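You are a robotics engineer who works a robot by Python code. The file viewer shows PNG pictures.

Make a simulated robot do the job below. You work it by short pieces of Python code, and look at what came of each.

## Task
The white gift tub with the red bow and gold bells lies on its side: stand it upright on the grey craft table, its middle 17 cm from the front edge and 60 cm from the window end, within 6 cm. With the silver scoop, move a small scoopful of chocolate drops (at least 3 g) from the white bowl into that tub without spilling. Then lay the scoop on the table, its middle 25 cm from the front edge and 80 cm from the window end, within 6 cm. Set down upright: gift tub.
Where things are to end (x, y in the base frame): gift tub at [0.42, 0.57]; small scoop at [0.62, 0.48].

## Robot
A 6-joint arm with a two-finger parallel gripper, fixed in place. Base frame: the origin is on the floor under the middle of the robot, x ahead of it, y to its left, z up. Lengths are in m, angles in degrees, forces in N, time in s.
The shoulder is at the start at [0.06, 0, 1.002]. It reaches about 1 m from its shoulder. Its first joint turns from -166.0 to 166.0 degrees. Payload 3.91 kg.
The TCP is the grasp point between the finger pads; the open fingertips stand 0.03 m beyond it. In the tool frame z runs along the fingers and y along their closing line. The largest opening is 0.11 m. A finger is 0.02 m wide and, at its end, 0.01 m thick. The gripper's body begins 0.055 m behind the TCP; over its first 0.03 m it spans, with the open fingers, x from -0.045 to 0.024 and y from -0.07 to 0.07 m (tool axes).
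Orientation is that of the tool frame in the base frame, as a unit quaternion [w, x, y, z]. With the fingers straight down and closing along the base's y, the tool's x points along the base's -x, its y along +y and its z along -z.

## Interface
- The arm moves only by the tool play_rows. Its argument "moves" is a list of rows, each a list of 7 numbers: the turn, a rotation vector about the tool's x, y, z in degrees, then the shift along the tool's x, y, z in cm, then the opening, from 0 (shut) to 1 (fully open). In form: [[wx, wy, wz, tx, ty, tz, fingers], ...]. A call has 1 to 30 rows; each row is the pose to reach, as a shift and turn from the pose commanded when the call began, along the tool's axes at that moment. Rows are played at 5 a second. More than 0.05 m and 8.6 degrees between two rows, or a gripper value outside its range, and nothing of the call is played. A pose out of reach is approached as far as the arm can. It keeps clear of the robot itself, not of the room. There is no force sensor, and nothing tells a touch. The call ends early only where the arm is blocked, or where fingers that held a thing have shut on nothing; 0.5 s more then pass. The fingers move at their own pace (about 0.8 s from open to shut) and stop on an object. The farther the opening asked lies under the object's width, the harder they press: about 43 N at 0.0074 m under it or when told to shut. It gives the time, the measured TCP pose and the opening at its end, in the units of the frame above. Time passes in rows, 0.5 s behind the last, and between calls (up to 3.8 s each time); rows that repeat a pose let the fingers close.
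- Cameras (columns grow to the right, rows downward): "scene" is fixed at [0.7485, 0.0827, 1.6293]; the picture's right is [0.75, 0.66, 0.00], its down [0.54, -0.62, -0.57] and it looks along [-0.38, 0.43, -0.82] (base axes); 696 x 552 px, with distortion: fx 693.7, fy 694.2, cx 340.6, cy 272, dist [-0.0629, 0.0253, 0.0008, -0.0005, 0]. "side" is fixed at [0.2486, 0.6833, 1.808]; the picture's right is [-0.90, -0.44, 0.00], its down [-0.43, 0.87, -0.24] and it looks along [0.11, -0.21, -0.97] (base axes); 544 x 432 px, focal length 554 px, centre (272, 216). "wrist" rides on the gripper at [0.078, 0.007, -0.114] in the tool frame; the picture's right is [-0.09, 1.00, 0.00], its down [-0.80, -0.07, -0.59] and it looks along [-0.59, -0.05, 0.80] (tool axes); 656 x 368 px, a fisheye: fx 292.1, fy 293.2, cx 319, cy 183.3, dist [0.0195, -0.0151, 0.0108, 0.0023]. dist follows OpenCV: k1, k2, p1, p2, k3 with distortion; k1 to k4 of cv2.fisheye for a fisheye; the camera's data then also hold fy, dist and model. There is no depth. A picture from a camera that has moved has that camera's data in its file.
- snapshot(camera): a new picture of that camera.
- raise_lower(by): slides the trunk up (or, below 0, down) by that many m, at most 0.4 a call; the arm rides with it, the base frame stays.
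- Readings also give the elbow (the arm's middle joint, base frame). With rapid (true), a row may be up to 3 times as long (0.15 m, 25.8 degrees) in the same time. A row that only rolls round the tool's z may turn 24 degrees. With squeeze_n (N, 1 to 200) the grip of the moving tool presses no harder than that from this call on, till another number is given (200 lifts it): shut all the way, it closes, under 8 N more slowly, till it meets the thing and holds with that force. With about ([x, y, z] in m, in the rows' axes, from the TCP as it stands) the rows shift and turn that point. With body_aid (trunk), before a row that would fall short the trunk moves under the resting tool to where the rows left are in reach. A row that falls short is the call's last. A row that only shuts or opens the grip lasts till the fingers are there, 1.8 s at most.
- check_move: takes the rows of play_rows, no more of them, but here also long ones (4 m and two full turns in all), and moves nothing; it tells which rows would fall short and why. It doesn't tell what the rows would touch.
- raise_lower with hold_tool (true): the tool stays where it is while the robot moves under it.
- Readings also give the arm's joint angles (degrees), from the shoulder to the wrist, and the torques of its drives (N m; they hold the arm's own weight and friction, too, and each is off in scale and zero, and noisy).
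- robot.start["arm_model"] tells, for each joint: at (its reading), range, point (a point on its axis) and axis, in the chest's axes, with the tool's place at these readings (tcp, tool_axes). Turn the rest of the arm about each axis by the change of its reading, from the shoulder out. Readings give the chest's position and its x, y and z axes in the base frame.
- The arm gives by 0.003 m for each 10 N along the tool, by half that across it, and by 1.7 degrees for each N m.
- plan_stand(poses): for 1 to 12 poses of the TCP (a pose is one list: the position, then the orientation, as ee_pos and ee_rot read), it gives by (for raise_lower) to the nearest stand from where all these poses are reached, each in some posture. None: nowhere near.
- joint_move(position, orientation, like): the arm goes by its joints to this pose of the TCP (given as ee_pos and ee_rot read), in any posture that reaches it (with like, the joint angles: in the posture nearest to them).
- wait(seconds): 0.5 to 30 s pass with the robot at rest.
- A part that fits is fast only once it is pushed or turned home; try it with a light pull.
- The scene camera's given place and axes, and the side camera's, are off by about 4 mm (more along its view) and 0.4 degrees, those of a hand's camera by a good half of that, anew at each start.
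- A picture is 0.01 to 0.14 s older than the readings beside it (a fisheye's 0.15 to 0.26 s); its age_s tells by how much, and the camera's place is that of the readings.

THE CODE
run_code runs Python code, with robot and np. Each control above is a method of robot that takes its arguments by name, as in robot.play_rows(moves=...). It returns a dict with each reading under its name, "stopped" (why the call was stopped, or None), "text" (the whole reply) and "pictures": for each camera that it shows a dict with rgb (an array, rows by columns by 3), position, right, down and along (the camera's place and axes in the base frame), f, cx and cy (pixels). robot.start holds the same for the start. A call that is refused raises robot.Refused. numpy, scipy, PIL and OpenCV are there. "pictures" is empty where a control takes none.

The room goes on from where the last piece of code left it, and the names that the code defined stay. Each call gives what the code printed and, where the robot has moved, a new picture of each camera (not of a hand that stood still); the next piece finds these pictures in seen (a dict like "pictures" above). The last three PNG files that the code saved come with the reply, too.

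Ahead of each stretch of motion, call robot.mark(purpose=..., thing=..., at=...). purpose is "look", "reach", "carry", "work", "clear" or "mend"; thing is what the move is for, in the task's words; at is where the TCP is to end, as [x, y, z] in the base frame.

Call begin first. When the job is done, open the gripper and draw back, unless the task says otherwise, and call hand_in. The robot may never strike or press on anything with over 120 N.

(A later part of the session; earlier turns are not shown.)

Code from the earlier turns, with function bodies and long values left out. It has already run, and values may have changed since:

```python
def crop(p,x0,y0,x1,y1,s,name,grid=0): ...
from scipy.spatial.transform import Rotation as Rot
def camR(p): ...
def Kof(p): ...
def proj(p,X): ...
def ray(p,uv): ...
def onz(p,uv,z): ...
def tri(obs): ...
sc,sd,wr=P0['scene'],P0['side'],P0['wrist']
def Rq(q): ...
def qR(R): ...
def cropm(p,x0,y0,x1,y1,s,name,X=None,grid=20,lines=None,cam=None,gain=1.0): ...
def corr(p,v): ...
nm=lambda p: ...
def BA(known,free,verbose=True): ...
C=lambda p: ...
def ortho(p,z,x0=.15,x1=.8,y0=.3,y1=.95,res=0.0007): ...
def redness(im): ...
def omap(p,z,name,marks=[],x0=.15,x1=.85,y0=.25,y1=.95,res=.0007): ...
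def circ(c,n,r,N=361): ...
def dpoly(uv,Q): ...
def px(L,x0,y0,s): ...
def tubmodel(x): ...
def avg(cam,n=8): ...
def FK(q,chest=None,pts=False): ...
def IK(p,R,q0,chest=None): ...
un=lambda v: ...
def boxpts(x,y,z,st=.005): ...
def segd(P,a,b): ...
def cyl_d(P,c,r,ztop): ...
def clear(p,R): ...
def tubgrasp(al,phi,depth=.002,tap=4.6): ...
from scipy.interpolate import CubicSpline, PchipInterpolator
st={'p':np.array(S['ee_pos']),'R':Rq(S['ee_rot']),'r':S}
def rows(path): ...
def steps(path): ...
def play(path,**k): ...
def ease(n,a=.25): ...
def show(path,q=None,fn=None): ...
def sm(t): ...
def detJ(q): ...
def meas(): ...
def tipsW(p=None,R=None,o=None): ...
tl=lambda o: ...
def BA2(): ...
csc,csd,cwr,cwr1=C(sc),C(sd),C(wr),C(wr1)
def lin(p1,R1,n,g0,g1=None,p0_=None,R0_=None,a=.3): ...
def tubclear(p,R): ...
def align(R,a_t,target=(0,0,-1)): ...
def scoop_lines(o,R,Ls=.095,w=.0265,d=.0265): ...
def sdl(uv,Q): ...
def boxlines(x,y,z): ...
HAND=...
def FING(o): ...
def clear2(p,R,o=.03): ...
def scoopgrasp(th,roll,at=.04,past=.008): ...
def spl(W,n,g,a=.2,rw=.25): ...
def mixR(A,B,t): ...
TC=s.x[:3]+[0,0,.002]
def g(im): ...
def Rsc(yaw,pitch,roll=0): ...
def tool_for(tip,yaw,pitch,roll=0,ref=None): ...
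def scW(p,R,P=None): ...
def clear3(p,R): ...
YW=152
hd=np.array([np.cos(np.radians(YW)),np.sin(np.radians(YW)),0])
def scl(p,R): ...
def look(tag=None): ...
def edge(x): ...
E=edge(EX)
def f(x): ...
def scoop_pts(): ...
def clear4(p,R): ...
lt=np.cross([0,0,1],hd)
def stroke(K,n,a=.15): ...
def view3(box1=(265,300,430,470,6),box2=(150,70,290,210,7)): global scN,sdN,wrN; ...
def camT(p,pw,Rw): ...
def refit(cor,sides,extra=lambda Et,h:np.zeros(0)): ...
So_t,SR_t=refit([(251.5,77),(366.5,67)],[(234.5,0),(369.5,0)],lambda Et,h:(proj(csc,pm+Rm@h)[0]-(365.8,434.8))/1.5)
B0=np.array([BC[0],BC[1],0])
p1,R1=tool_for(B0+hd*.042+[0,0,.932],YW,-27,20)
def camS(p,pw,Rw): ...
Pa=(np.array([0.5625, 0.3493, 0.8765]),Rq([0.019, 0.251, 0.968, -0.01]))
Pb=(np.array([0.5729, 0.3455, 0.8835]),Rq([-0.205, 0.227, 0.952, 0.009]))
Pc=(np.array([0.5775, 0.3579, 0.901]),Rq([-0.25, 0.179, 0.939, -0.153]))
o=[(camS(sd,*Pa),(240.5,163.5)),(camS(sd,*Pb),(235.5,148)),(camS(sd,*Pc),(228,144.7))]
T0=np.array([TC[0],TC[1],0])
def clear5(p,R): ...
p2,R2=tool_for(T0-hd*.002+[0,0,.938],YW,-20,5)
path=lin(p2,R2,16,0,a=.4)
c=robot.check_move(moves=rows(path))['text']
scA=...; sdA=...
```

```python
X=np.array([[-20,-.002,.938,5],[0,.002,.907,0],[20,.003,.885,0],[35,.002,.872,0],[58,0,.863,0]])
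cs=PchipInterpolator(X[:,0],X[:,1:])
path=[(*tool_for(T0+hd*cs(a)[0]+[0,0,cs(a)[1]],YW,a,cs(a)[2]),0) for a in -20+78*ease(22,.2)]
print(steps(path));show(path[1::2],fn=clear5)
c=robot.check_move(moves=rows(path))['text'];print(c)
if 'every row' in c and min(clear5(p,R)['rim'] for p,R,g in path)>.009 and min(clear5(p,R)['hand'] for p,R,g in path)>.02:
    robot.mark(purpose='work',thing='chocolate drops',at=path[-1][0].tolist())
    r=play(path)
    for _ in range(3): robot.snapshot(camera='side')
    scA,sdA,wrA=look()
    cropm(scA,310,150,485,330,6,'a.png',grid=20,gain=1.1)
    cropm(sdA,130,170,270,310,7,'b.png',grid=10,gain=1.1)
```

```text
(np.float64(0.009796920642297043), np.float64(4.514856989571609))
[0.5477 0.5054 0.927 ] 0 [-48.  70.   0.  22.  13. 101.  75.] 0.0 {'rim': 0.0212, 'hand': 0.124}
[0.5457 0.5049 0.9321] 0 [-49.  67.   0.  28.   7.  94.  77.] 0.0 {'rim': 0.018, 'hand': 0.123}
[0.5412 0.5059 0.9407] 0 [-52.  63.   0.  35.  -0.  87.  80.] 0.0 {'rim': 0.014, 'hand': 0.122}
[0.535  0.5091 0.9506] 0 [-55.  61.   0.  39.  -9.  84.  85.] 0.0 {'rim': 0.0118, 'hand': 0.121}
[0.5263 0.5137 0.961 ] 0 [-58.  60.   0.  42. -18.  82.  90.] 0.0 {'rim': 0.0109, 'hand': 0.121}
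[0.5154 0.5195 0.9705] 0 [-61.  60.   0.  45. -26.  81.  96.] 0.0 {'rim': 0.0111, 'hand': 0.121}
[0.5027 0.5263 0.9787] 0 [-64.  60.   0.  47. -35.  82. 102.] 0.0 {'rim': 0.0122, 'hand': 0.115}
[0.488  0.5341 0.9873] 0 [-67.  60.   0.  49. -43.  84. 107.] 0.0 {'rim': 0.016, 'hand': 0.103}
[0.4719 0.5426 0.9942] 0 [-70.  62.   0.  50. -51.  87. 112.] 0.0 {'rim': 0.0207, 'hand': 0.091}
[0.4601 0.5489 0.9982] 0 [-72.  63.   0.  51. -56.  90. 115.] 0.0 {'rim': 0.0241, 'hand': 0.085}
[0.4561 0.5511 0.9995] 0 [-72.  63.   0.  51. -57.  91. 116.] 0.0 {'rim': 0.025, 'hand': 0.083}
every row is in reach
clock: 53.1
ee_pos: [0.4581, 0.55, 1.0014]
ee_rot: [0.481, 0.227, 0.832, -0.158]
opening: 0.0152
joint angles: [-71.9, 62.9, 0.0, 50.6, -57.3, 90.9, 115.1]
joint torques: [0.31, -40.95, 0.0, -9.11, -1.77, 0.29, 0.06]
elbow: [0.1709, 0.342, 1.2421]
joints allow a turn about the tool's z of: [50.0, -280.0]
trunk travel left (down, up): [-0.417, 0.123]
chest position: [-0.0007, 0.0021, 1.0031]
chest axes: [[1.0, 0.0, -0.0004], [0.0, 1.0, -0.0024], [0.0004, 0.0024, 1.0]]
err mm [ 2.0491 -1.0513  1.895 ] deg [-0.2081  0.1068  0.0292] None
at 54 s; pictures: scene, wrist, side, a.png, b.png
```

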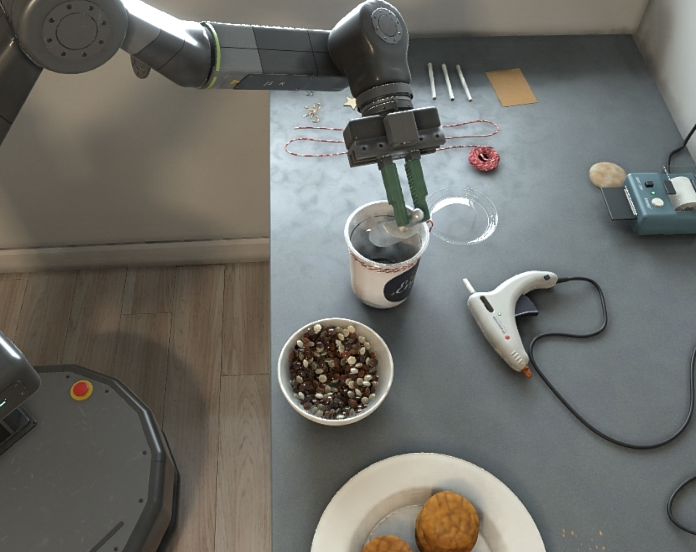

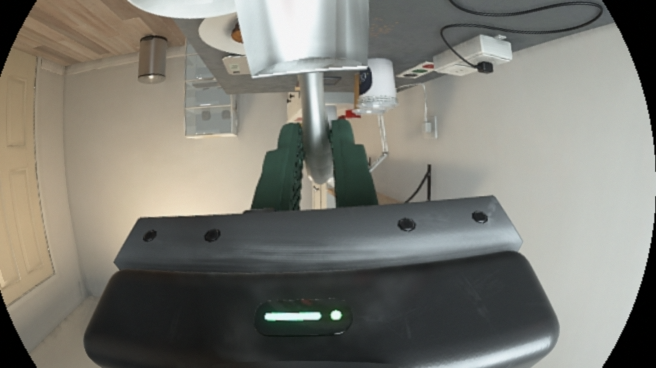

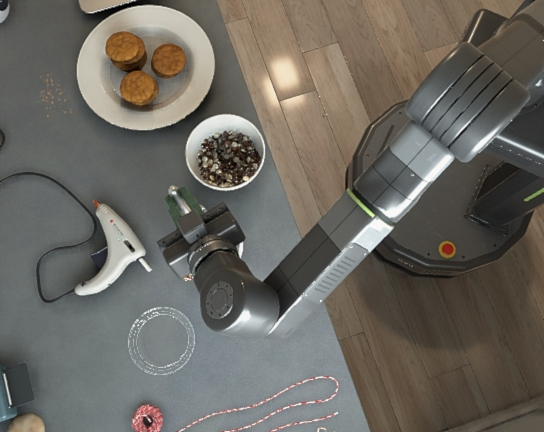

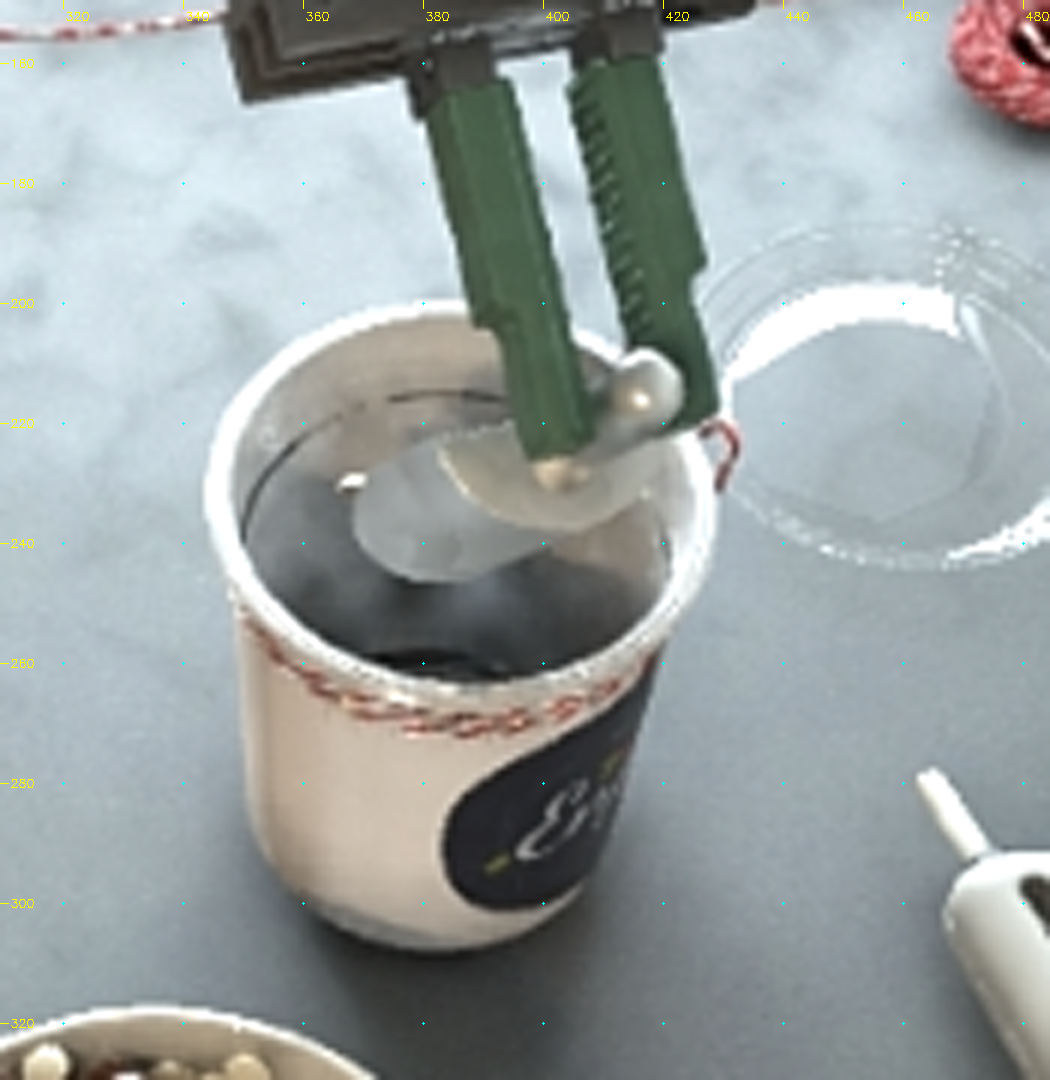

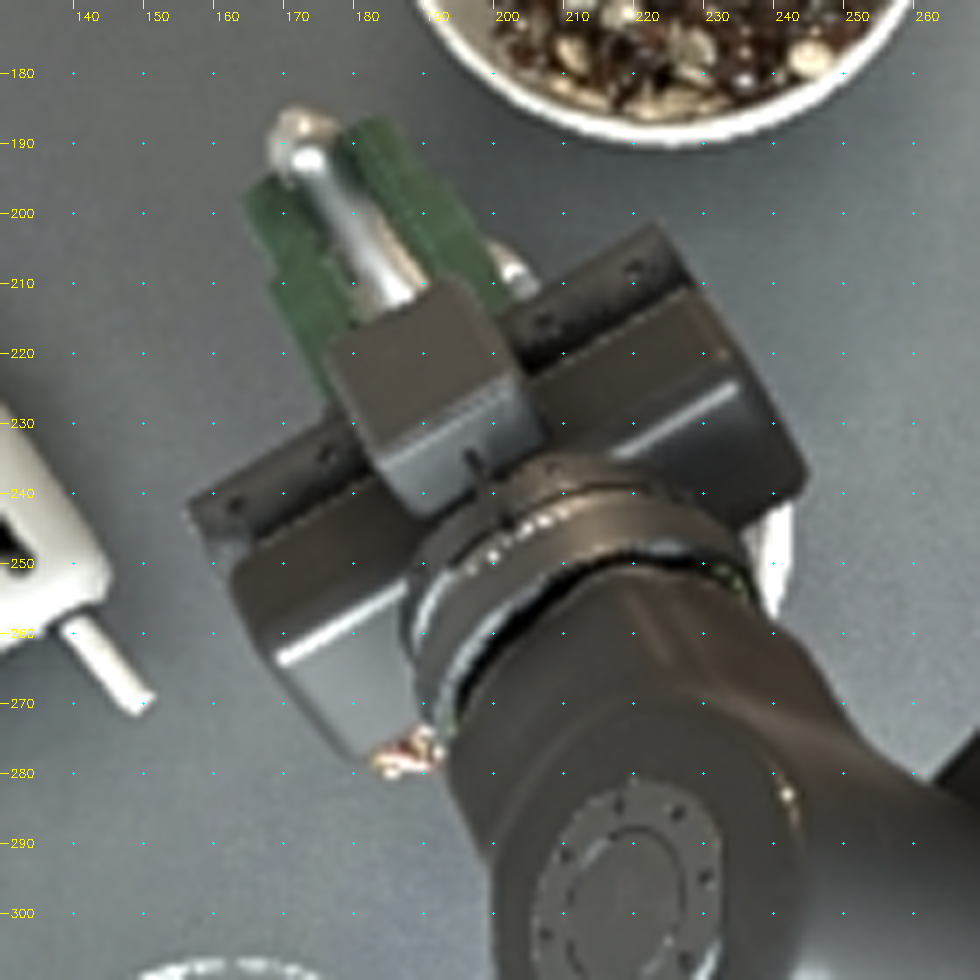

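```python
scA=avg('scene',10);pm,Rm,_=meas()
Xd=scW(pm,Rm,[[.096,.016,.003],[.097,.0034,-.0075]]);print(proj(csc,Xd))
o=[(camS(sd,*Pa),(246,159.5)),(camS(sd,*Pb),(239,137)),(camS(sd,*Pc),(233,133)),(camS(sd,np.array([.5495,.505,.9257]),Rq([-0.165, 0.223, 0.96, -0.047])),(206.7,222.3)),(camS(sc,pm,Rm),(368,229.7))]
print(tri(o),tri(o+[(camS(sc,*Pa),(310.3,327.5))]))
cropm(scA,345,205,425,270,13,'a.png',Xd,grid=10,lines=[scW(pm,Rm,E)],cam=csc)
```

```text
[[370.9599 229.9674]
 [381.4205 234.875 ]]
(array([0.0971, 0.0187, 0.004 ]), [[0.4, 0.3], [0.3, -0.2], [-0.5, -0.3], [0.2, 0.0], [0.8, 0.2]]) (array([0.0972, 0.0186, 0.0042]), [[0.4, 0.3], [0.2, -0.2], [-0.6, -0.3], [0.1, 0.1], [0.8, 0.1], [-0.3, 0.2]])
at 54 s; pictures: a.png
```

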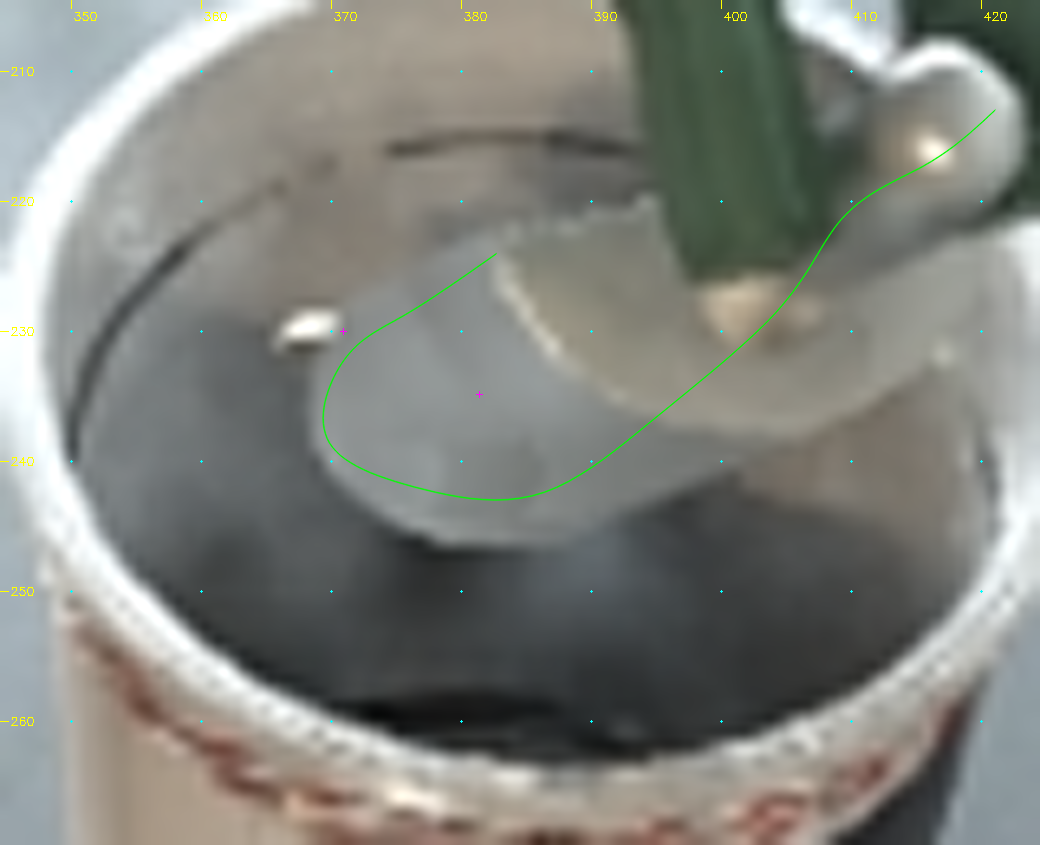

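```python
path=[(*tool_for(T0+hd*s_+[0,0,z],YW,a,0),0) for s_,z,a in[(0,.867,62),(-.002,.876,67),(.002,.858,70),(-.002,.876,70),(.002,.858,70),(-.002,.872,70)]]
print(steps(path));show(path,fn=clear5)
c=robot.check_move(moves=rows(path))['text'];print(c)
if 'every row' in c and min(clear5(p,R)['hand'] for p,R,g in path)>.02:
    robot.mark(purpose='work',thing='chocolate drops',at=path[-1][0].tolist())
    r=play(path)
    for _ in range(2): robot.snapshot(camera='side')
    scA=avg('scene',6);pm,Rm,_=meas()
    cropm(scA,335,180,435,275,10,'a.png',scW(pm,Rm,[.0972,.0186,.0042]),grid=10,cam=csc)
```

```text
(np.float64(0.020616455697352553), np.float64(5.000000000000009))
[0.4476 0.5556 1.0061] 0 [-73.  64.   0.  51. -60.  93. 117.] 0.0 {'rim': 0.0266, 'hand': 0.084}
[0.4385 0.5604 1.0173] 0 [-74.  65.   0.  50. -64.  96. 118.] 0.0 {'rim': 0.0293, 'hand': 0.086}
[0.4284 0.5657 1.0002] 0 [-75.  67.   0.  50. -66.  97. 120.] 0.0 {'rim': 0.0249, 'hand': 0.074}
[0.432  0.5639 1.0182] 0 [-75.  66.   0.  50. -67.  98. 118.] 0.0 {'rim': 0.0294, 'hand': 0.084}
[0.4284 0.5657 1.0002] 0 [-75.  67.   0.  50. -66.  97. 120.] 0.0 {'rim': 0.0249, 'hand': 0.074}
[0.432  0.5639 1.0142] 0 [-75.  66.   0.  50. -67.  98. 119.] 0.0 {'rim': 0.0281, 'hand': 0.081}
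every row is in reach
clock: 55.3
ee_pos: [0.4323, 0.5625, 1.0153]
ee_rot: [0.568, 0.218, 0.774, -0.175]
opening: 0.0152
joint angles: [-74.8, 65.4, 0.0, 50.9, -66.7, 97.4, 119.1]
joint torques: [0.26, -40.38, 0.07, -9.34, -1.91, 0.52, 0.05]
elbow: [0.1593, 0.3551, 1.2238]
joints allow a turn about the tool's z of: [50.0, -290.0]
trunk travel left (down, up): [-0.417, 0.123]
chest position: [-0.0008, 0.0021, 1.0031]
chest axes: [[1.0, 0.0, -0.0003], [0.0, 1.0, -0.0025], [0.0003, 0.0025, 1.0]]
err mm [ 0.3443 -1.363   1.134 ] deg [-0.0167 -0.2042  0.0002] None
at 55 s; pictures: scene, wrist, side, a.png
```

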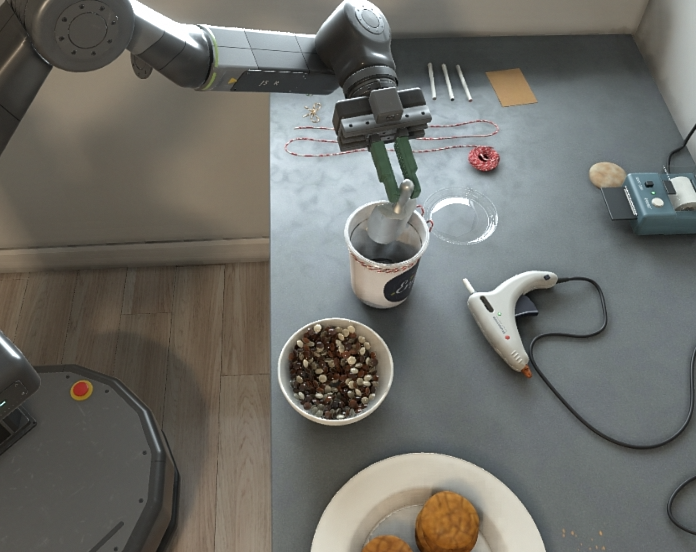

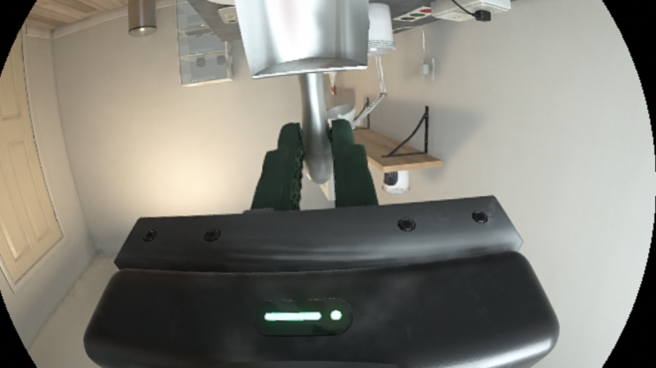

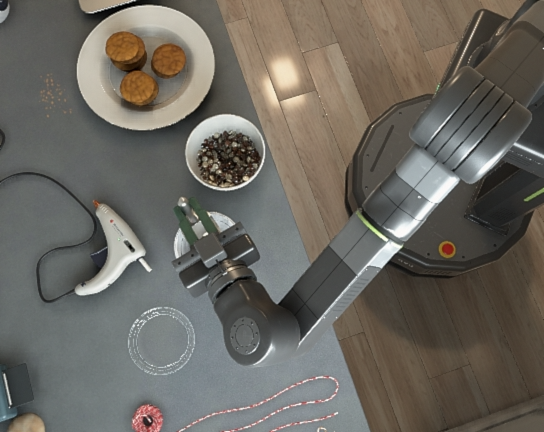

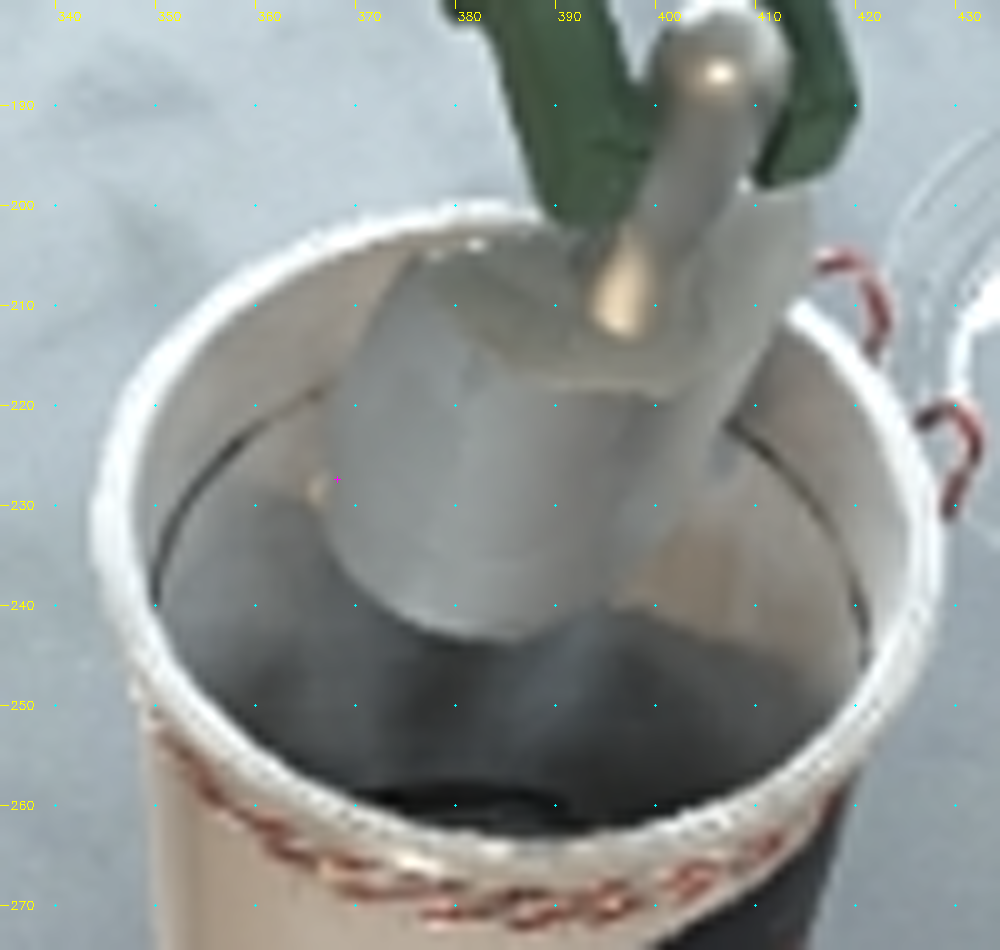

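```python
p3,R3=tool_for(T0+hd*.028+lt*.001+[0,0,.858],YW,66,0)
d=scW(p3,R3,[.0972,.0186,.0042])[0];print('drop radius from the axis',np.linalg.norm((d-TC)[:2]),d[2])
path=lin(p3,R3,7,0,a=.4);show(path[-2:],fn=clear5)
robot.mark(purpose='work',thing='chocolate drops',at=p3.tolist())
r=play(path)
for _ in range(2): robot.snapshot(camera='side')
scA=avg('scene',6);pm,Rm,_=meas()
cropm(scA,330,180,440,315,8,'a.png',scW(pm,Rm,[.0972,.0186,.0042]),grid=10,cam=csc,lines=[circ(TC-[0,0,.002],[0,0,1],.0584)])
```

```text
drop radius from the axis 0.05242645746767264 0.8687152537600582
[0.4145 0.5721 0.9996] 0.0 [-76.  66.   0.  49. -63.  97. 119.] 0.0 {'rim': 0.0128, 'hand': 0.094}
[0.4137 0.5724 0.999 ] 0.0 [-76.  66.   0.  49. -62.  97. 119.] 0.0 {'rim': 0.0119, 'hand': 0.094}
clock: 57.0
ee_pos: [0.4149, 0.5721, 0.9996]
ee_rot: [0.541, 0.221, 0.793, -0.17]
opening: 0.0152
joint angles: [-76.4, 65.9, 0.0, 49.6, -62.6, 97.1, 119.1]
joint torques: [-0.21, -40.26, 0.01, -9.2, -1.77, 0.5, 0.07]
elbow: [0.1476, 0.3601, 1.2209]
joints allow a turn about the tool's z of: [50.0, -290.0]
trunk travel left (down, up): [-0.417, 0.123]
chest position: [-0.0009, 0.0021, 1.0031]
chest axes: [[1.0, 0.0, -0.0002], [0.0, 1.0, -0.0025], [0.0002, 0.0025, 1.0]]
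err mm [ 1.1724 -0.3225  0.6373] deg [-0.1996 -0.2873 -0.0084] None
at 57 s; pictures: scene, wrist, side, a.png
```

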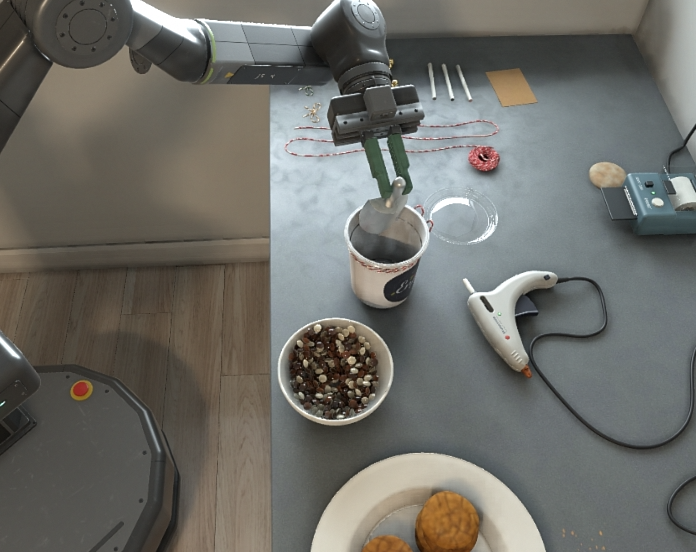

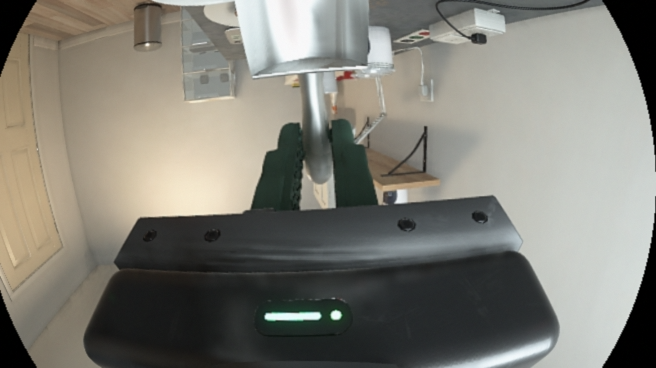

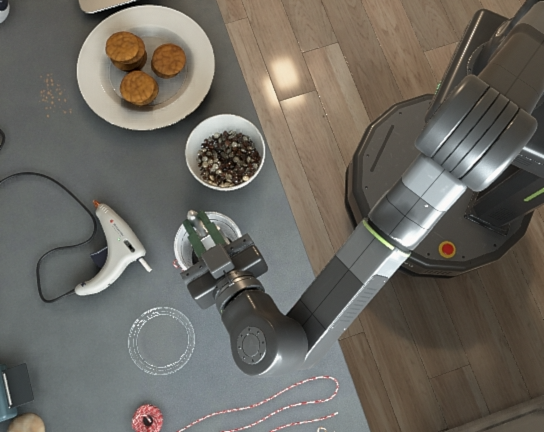

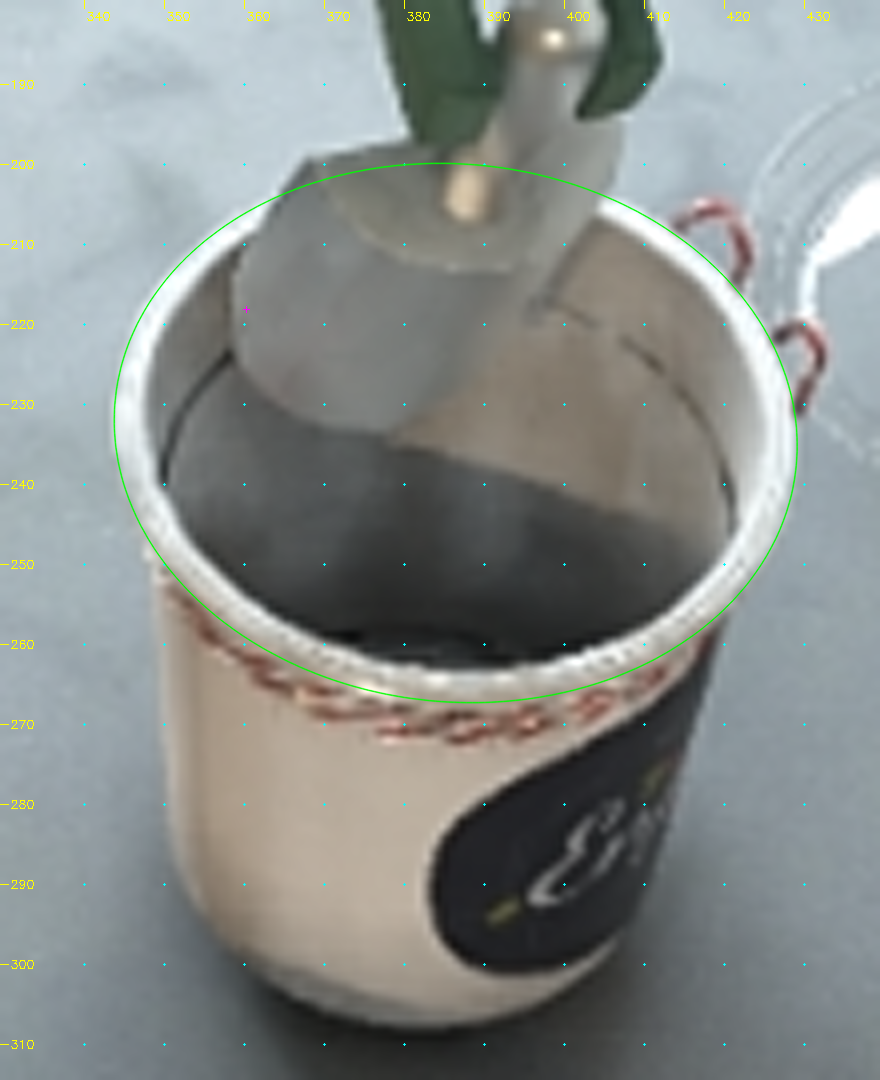

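```python
pl,Rl=tool_for([.62,.48,.7862],154,0,-12,ref=[.02,0,0])
W=[tool_for(T0+hd*.008+[0,0,.885],YW,58,0),tool_for(T0-hd*.03+[0,0,.912],YW,42,-2),tool_for(T0-hd*.085+[0,0,.905],YW,24,-6),tool_for(T0-hd*.128-lt*.008+[0,0,.85],153,7,-10),(pl+[0,0,.022],Rl)]
path=spl(W,20,0)
fn=lambda p,R:{**clear5(p,R),'bowl':clear3(p,R)['s_bowl'],'tab':clear3(p,R)['s_tab'],'ftab':clear2(p,R,.03)['ftable']}
print(steps(path));show(path+[(pl,Rl,0)],fn=fn)
c=robot.check_move(moves=rows(path+[(pl,Rl,0)]))['text'];print(c)
if 'every row' in c and min(clear5(p,R)['rim'] for p,R,g in path)>.011:
    robot.mark(purpose='carry',thing='silver scoop',at=pl.tolist())
    r=play(path)
    scA,sdA,wrA=avg('scene'),avg('side',12),avg('wrist',3);pm,Rm,_=meas()
    cropm(sdA,168,205,250,287,12,'a.png',grid=10,gain=1.5)
    cropm(sdA,90,90,270,290,5,'b.png',grid=20,lines=[scW(pm,Rm,E)],cam=csd)
    cropm(scA,300,280,520,480,5,'c.png',grid=20,lines=[scW(pm,Rm,E)],cam=csc)
```

```text
(np.float64(0.028511891907636897), np.float64(5.065874265271742))
[0.4162 0.5712 1.0007] 0 [-76.  66.   0.  49. -62.  97. 119.] 0.0 {'rim': 0.0132, 'hand': 0.095, 'bowl': 0.126, 'tab': 0.1, 'ftab': 0.2195}
[0.4235 0.5676 1.0058] 0 [-75.  65.   0.  49. -61.  96. 118.] 0.0 {'rim': 0.0174, 'hand': 0.096, 'bowl': 0.126, 'tab': 0.106, 'ftab': 0.2239}
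[0.4357 0.5616 1.014 ] 0 [-74.  64.   0.  49. -59.  94. 116.] 0.0 {'rim': 0.0248, 'hand': 0.099, 'bowl': 0.125, 'tab': 0.115, 'ftab': 0.2309}
[0.4529 0.5528 1.0234] 0 [-72.  62.   0.  49. -56.  92. 113.] 0.0 {'rim': 0.034, 'hand': 0.108, 'bowl': 0.124, 'tab': 0.127, 'ftab': 0.2386}
[0.4727 0.5422 1.0302] 0 [-70.  60.   0.  49. -53.  89. 110.] 0.0 {'rim': 0.0374, 'hand': 0.121, 'bowl': 0.124, 'tab': 0.138, 'ftab': 0.2437}
[0.4927 0.531  1.0329] 0 [-67.  58.   0.  49. -49.  86. 107.] 0.0 {'rim': 0.0353, 'hand': 0.134, 'bowl': 0.122, 'tab': 0.146, 'ftab': 0.245}
[0.5129 0.5194 1.0319] 0 [-65.  57.   0.  49. -45.  83. 103.] 0.0 {'rim': 0.0322, 'hand': 0.145, 'bowl': 0.119, 'tab': 0.152, 'ftab': 0.2428}
[0.5331 0.5076 1.0275] 0 [-62.  56.   0.  49. -41.  80. 100.] 0.0 {'rim': 0.0292, 'hand': 0.153, 'bowl': 0.115, 'tab': 0.154, 'ftab': 0.2375}
[0.553  0.4959 1.0197] 0 [-59.  56.   0.  48. -36.  78.  96.] 0.0 {'rim': 0.0267, 'hand': 0.157, 'bowl': 0.108, 'tab': 0.154, 'ftab': 0.2292}
[0.5724 0.4849 1.0087] 0 [-56.  56.   0.  48. -32.  75.  93.] 0.0 {'rim': 0.028, 'hand': 0.157, 'bowl': 0.101, 'tab': 0.15, 'ftab': 0.2177}
[0.5907 0.4751 0.9947] 0 [-54.  57.   0.  47. -27.  73.  89.] 0.0 {'rim': 0.0333, 'hand': 0.153, 'bowl': 0.092, 'tab': 0.145, 'ftab': 0.2028}
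[0.6076 0.4668 0.9776] 0 [-51.  58.   0.  45. -23.  71.  85.] 0.0 {'rim': 0.0409, 'hand': 0.148, 'bowl': 0.082, 'tab': 0.136, 'ftab': 0.1851}
[0.623  0.4602 0.9577] 0 [-49.  60.   0.  43. -18.  70.  81.] 0.0 {'rim': 0.0502, 'hand': 0.143, 'bowl': 0.071, 'tab': 0.124, 'ftab': 0.1647}
[0.6366 0.4553 0.9353] 0 [-47.  62.   0.  41. -13.  69.  78.] 0.0 {'rim': 0.0598, 'hand': 0.138, 'bowl': 0.059, 'tab': 0.109, 'ftab': 0.142}
[0.6482 0.4523 0.9105] 0 [-45.  64.   0.  39.  -9.  68.  75.] 0.0 {'rim': 0.0679, 'hand': 0.132, 'bowl': 0.047, 'tab': 0.091, 'ftab': 0.1171}
[0.6576 0.451  0.8836] 0 [-43.  67.   0.  37.  -6.  68.  72.] 0.0 {'rim': 0.0742, 'hand': 0.126, 'bowl': 0.038, 'tab': 0.07, 'ftab': 0.0902}
[0.6645 0.4511 0.8589] 0 [-42.  70.   0.  35.  -3.  67.  70.] 0.0 {'rim': 0.0786, 'hand': 0.122, 'bowl': 0.038, 'tab': 0.049, 'ftab': 0.0654}
[0.6689 0.4516 0.8408] 0 [-42.  72.   0.  34.  -1.  67.  68.] 0.0 {'rim': 0.0813, 'hand': 0.121, 'bowl': 0.04, 'tab': 0.034, 'ftab': 0.0474}
[0.6714 0.4519 0.8298] 0 [-41.  73.   0.  33.   0.  67.  68.] 0.0 {'rim': 0.0829, 'hand': 0.121, 'bowl': 0.042, 'tab': 0.025, 'ftab': 0.0364}
[0.6722 0.4521 0.8262] 0 [-41.  73.   0.  32.   0.  67.  67.] 0.0 {'rim': 0.0835, 'hand': 0.121, 'bowl': 0.043, 'tab': 0.022, 'ftab': 0.0328}
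[0.6722 0.4521 0.8042] 0 [-41.  75.   0.  33.   0.  65.  67.] 0.0 {'rim': 0.0835, 'hand': 0.116, 'bowl': 0.043, 'tab': -0.0, 'ftab': 0.0108}
every row is in reach
clock: 61.4
ee_pos: [0.6748, 0.45, 0.8275]
ee_rot: [0.04, 0.229, 0.971, 0.057]
opening: 0.0152
joint angles: [-41.1, 72.6, 0.0, 33.2, 0.1, 66.1, 67.7]
joint torques: [-0.32, -44.12, 0.0, -9.7, -1.25, -0.21, 0.13]
elbow: [0.3596, 0.2598, 1.1802]
joints allow a turn about the tool's z of: [100.0, -240.0]
trunk travel left (down, up): [-0.417, 0.123]
chest position: [0.0022, 0.0012, 1.0024]
chest axes: [[1.0, 0.0, -0.0017], [0.0, 1.0, -0.0018], [0.0017, 0.0018, 1.0]]
err mm [ 2.5689 -2.0574  1.2887] deg [-0.0722 -0.3108 -0.2108] None
at 62 s; pictures: scene, wrist, side, a.png, b.png, c.png
```

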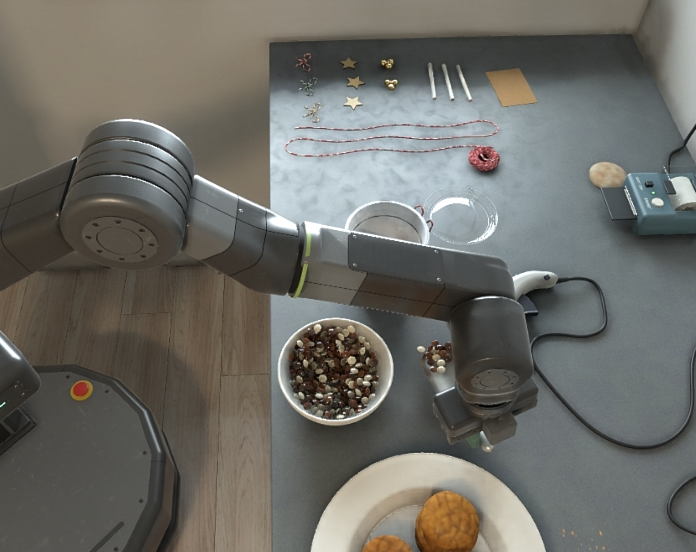

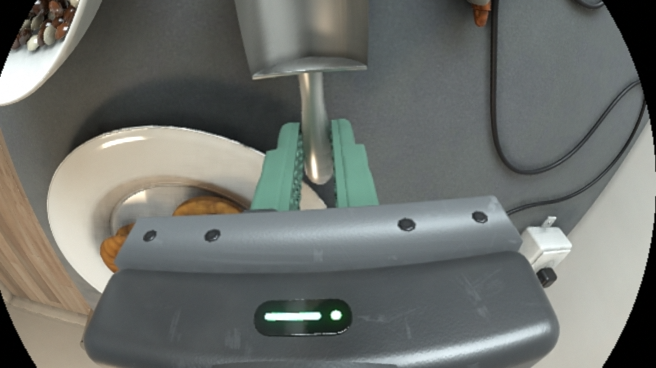

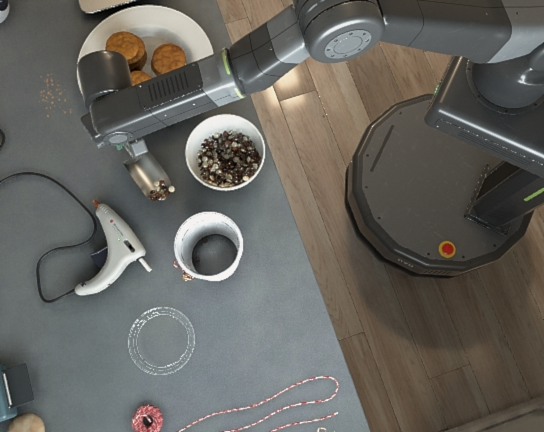

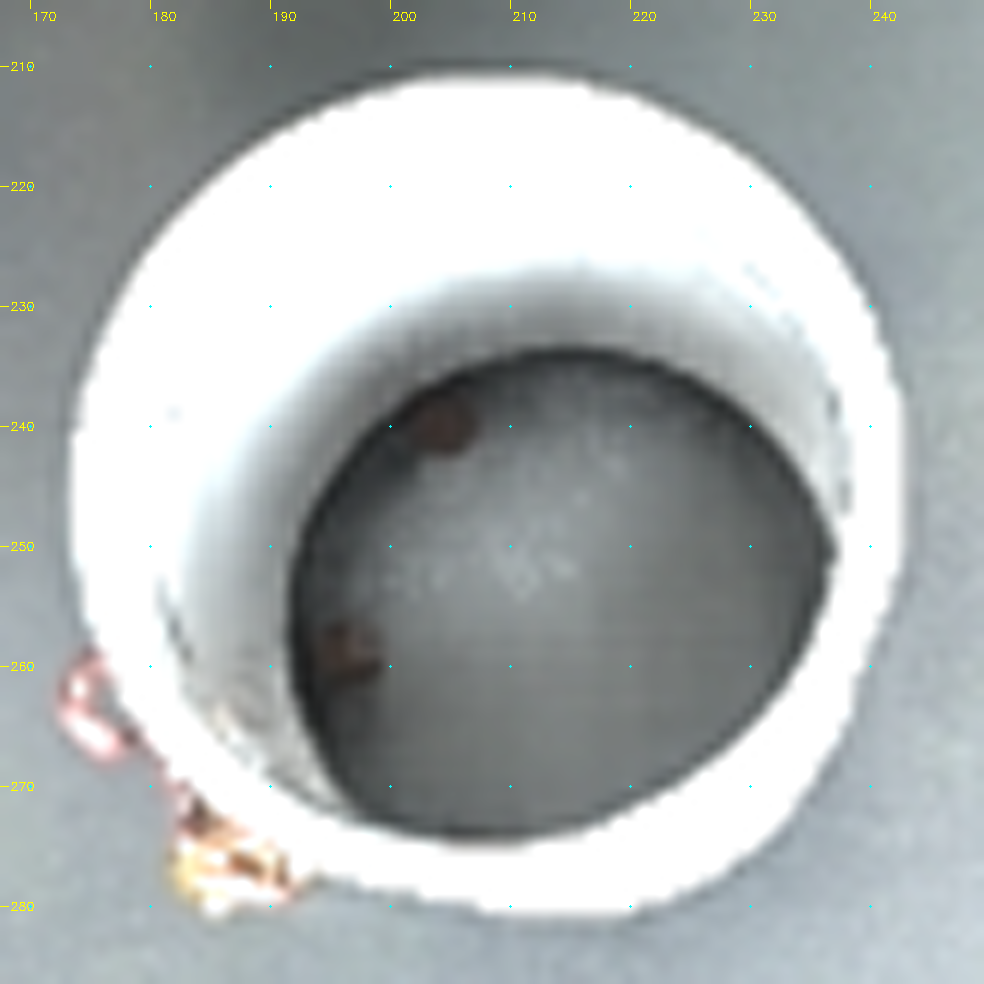

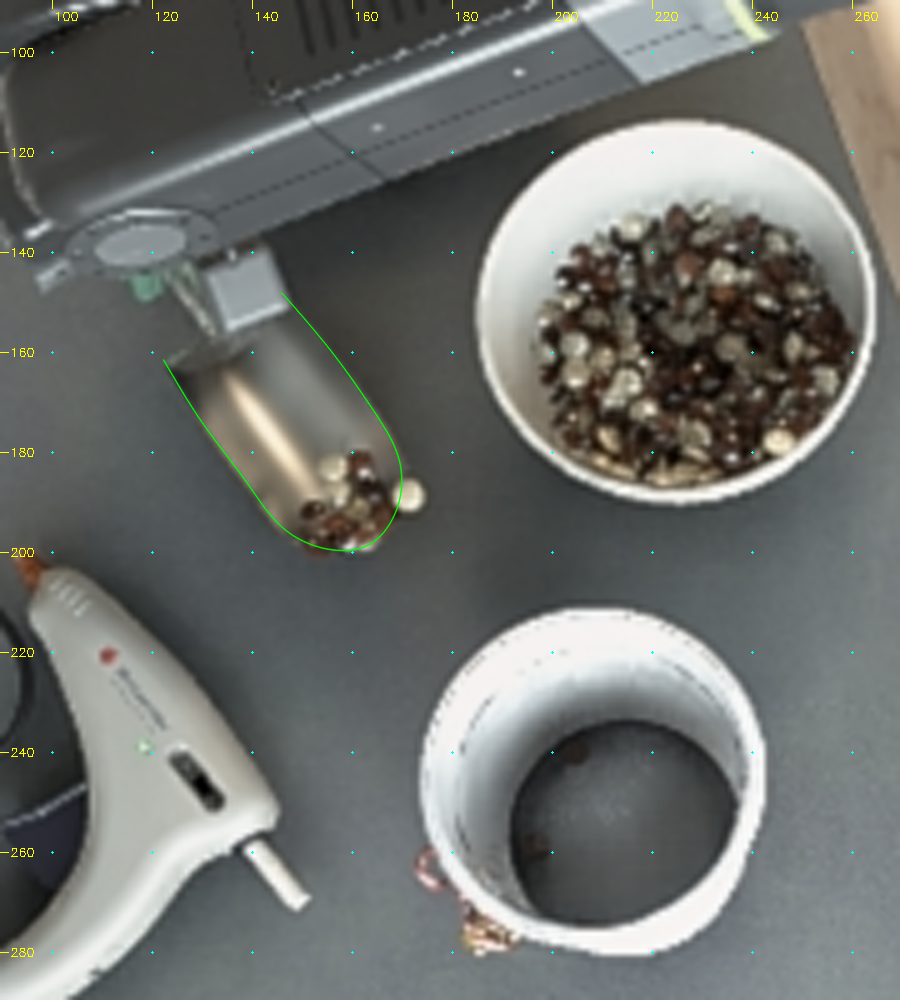

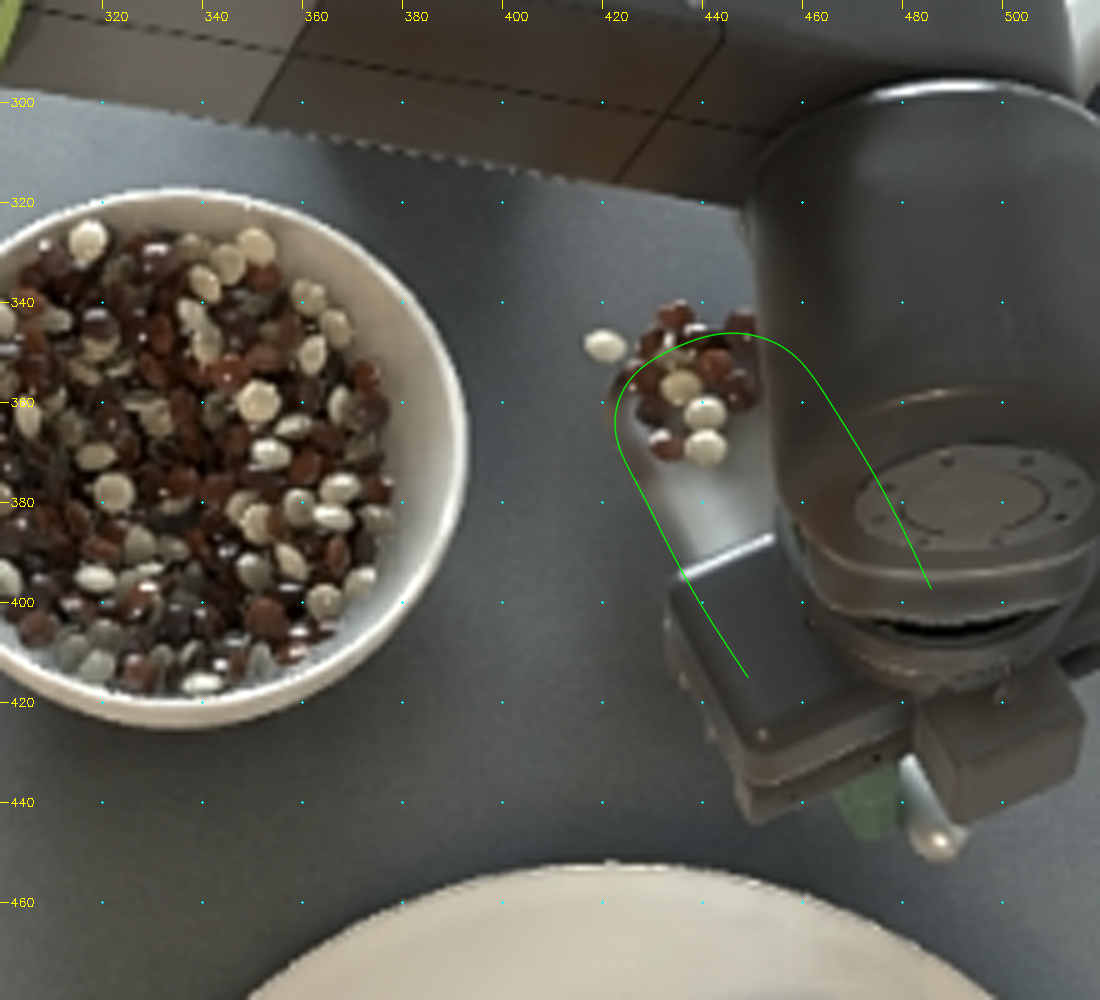

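```python
LIP=np.array([.0986,0,.002]); ch=st['r']['chest position']
def armclear(q):
    p,R,PP=FK(q,ch,True)
    # forearm's axis end: wrist point less the 0.065 offset along joint 6
    d=q.copy();d[5]+=1;a6=un(Rot.from_matrix(FK(d,ch)[1]@R.T).as_rotvec());fe=PP[5]+a6*.065
    return PP[5],fe
for yw in(152,165,175,185,195):
    q=np.array([-72,63,0,51,-57,91,116.])
    for a in(60,70,80,90,100,110,120,130,135):
        p,R=tool_for(T0+[0,0,.885],yw,a,0,ref=LIP);q,e=IK(p,R,q,ch)
        if a in(90,120,135):
            w,fe=armclear(q);print(yw,a,q.round(0),round(e,1),'wrist',w,'forearm end',fe,'hand low',(p+HAND@R.T)[:,2].min().round(3),{k:float(v) for k,v in clear5(p,R).items()})
cropm(sdA,135,165,185,210,20,'a.png',grid=10,gain=1.3)
cropm(scA,405,325,465,385,16,'b.png',grid=10,gain=1.3)
```

```text
152 90 [-77.  72.   0.  49. -82. 108. 122.] 0.0 wrist [0.2328 0.6886 1.0131] forearm end [0.2165 0.6585 0.9579] hand low 0.916 {'rim': 0.0274, 'hand': 0.061}
152 120 [ -77.   85.    0.   43. -108.  124.  118.] 0.0 wrist [0.2022 0.7049 0.8859] forearm end [0.2131 0.6641 0.8364] hand low 0.821 {'rim': 0.0342, 'hand': 0.054}
152 135 [ -75.   91.    0.   37. -124.  130.  112.] 0.0 wrist [0.2097 0.7009 0.8199] forearm end [0.2364 0.6591 0.7779] hand low 0.754 {'rim': 0.0327, 'hand': 0.043}
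165 90 [-77.  65.   0.  63. -88.  97. 129.] 0.0 wrist [0.2106 0.6438 1.0131] forearm end [0.1992 0.6046 0.9625] hand low 0.916 {'rim': 0.0274, 'hand': 0.061}
165 120 [ -78.   78.    0.   60. -108.  119.  133.] 0.0 wrist [0.1773 0.6527 0.8859] forearm end [0.1876 0.6041 0.844 ] hand low 0.821 {'rim': 0.0342, 'hand': 0.054}
165 135 [ -76.   85.    0.   55. -121.  129.  130.] 0.0 wrist [0.1854 0.6505 0.8199] forearm end [0.208  0.6013 0.7839] hand low 0.754 {'rim': 0.0327, 'hand': 0.043}
175 90 [-77.  61.   0.  73. -95.  89. 134.] 0.0 wrist [0.2009 0.6065 1.0131] forearm end [0.1954 0.5614 0.9666] hand low 0.916 {'rim': 0.0274, 'hand': 0.061}
175 120 [ -78.   74.    0.   71. -111.  115.  143.] 0.0 wrist [0.1664 0.6095 0.8859] forearm end [0.1796 0.5566 0.8505] hand low 0.821 {'rim': 0.0342, 'hand': 0.054}
175 135 [ -76.   81.    0.   66. -122.  127.  142.] 0.0 wrist [0.1748 0.6088 0.8199] forearm end [0.1972 0.5557 0.7898] hand low 0.754 {'rim': 0.0327, 'hand': 0.043}
185 90 [ -75.   58.    0.   81. -103.   82.  140.] 0.0 wrist [0.1977 0.5681 1.0131] forearm end [0.1999 0.5183 0.9715] hand low 0.916 {'rim': 0.0274, 'hand': 0.061}
185 120 [ -77.   70.    0.   80. -117.  112.  152.] 0.0 wrist [0.1632 0.5651 0.8859] forearm end [0.181  0.5095 0.8573] hand low 0.821 {'rim': 0.0342, 'hand': 0.054}
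185 135 [ -75.   78.    0.   75. -125.  126.  152.] 0.0 wrist [0.1717 0.5659 0.8199] forearm end [0.1958 0.5104 0.7961] hand low 0.754 {'rim': 0.0327, 'hand': 0.043}
195 90 [ -72.   54.    0.   88. -114.   76.  147.] 0.0 wrist [0.2012 0.5298 1.0131] forearm end [0.2126 0.4769 0.9771] hand low 0.916 {'rim': 0.0274, 'hand': 0.061}
195 120 [ -74.   68.    0.   88. -126.  110.  159.] 0.0 wrist [0.1678 0.5208 0.8859] forearm end [0.1914 0.4643 0.8641] hand low 0.821 {'rim': 0.0342, 'hand': 0.054}
195 135 [ -73.   76.    0.   83. -131.  126.  161.] 0.0 wrist [0.176  0.523  0.8199] forearm end [0.2034 0.4668 0.8023] hand low 0.754 {'rim': 0.0327, 'hand': 0.043}
at 62 s; pictures: a.png, b.png
```

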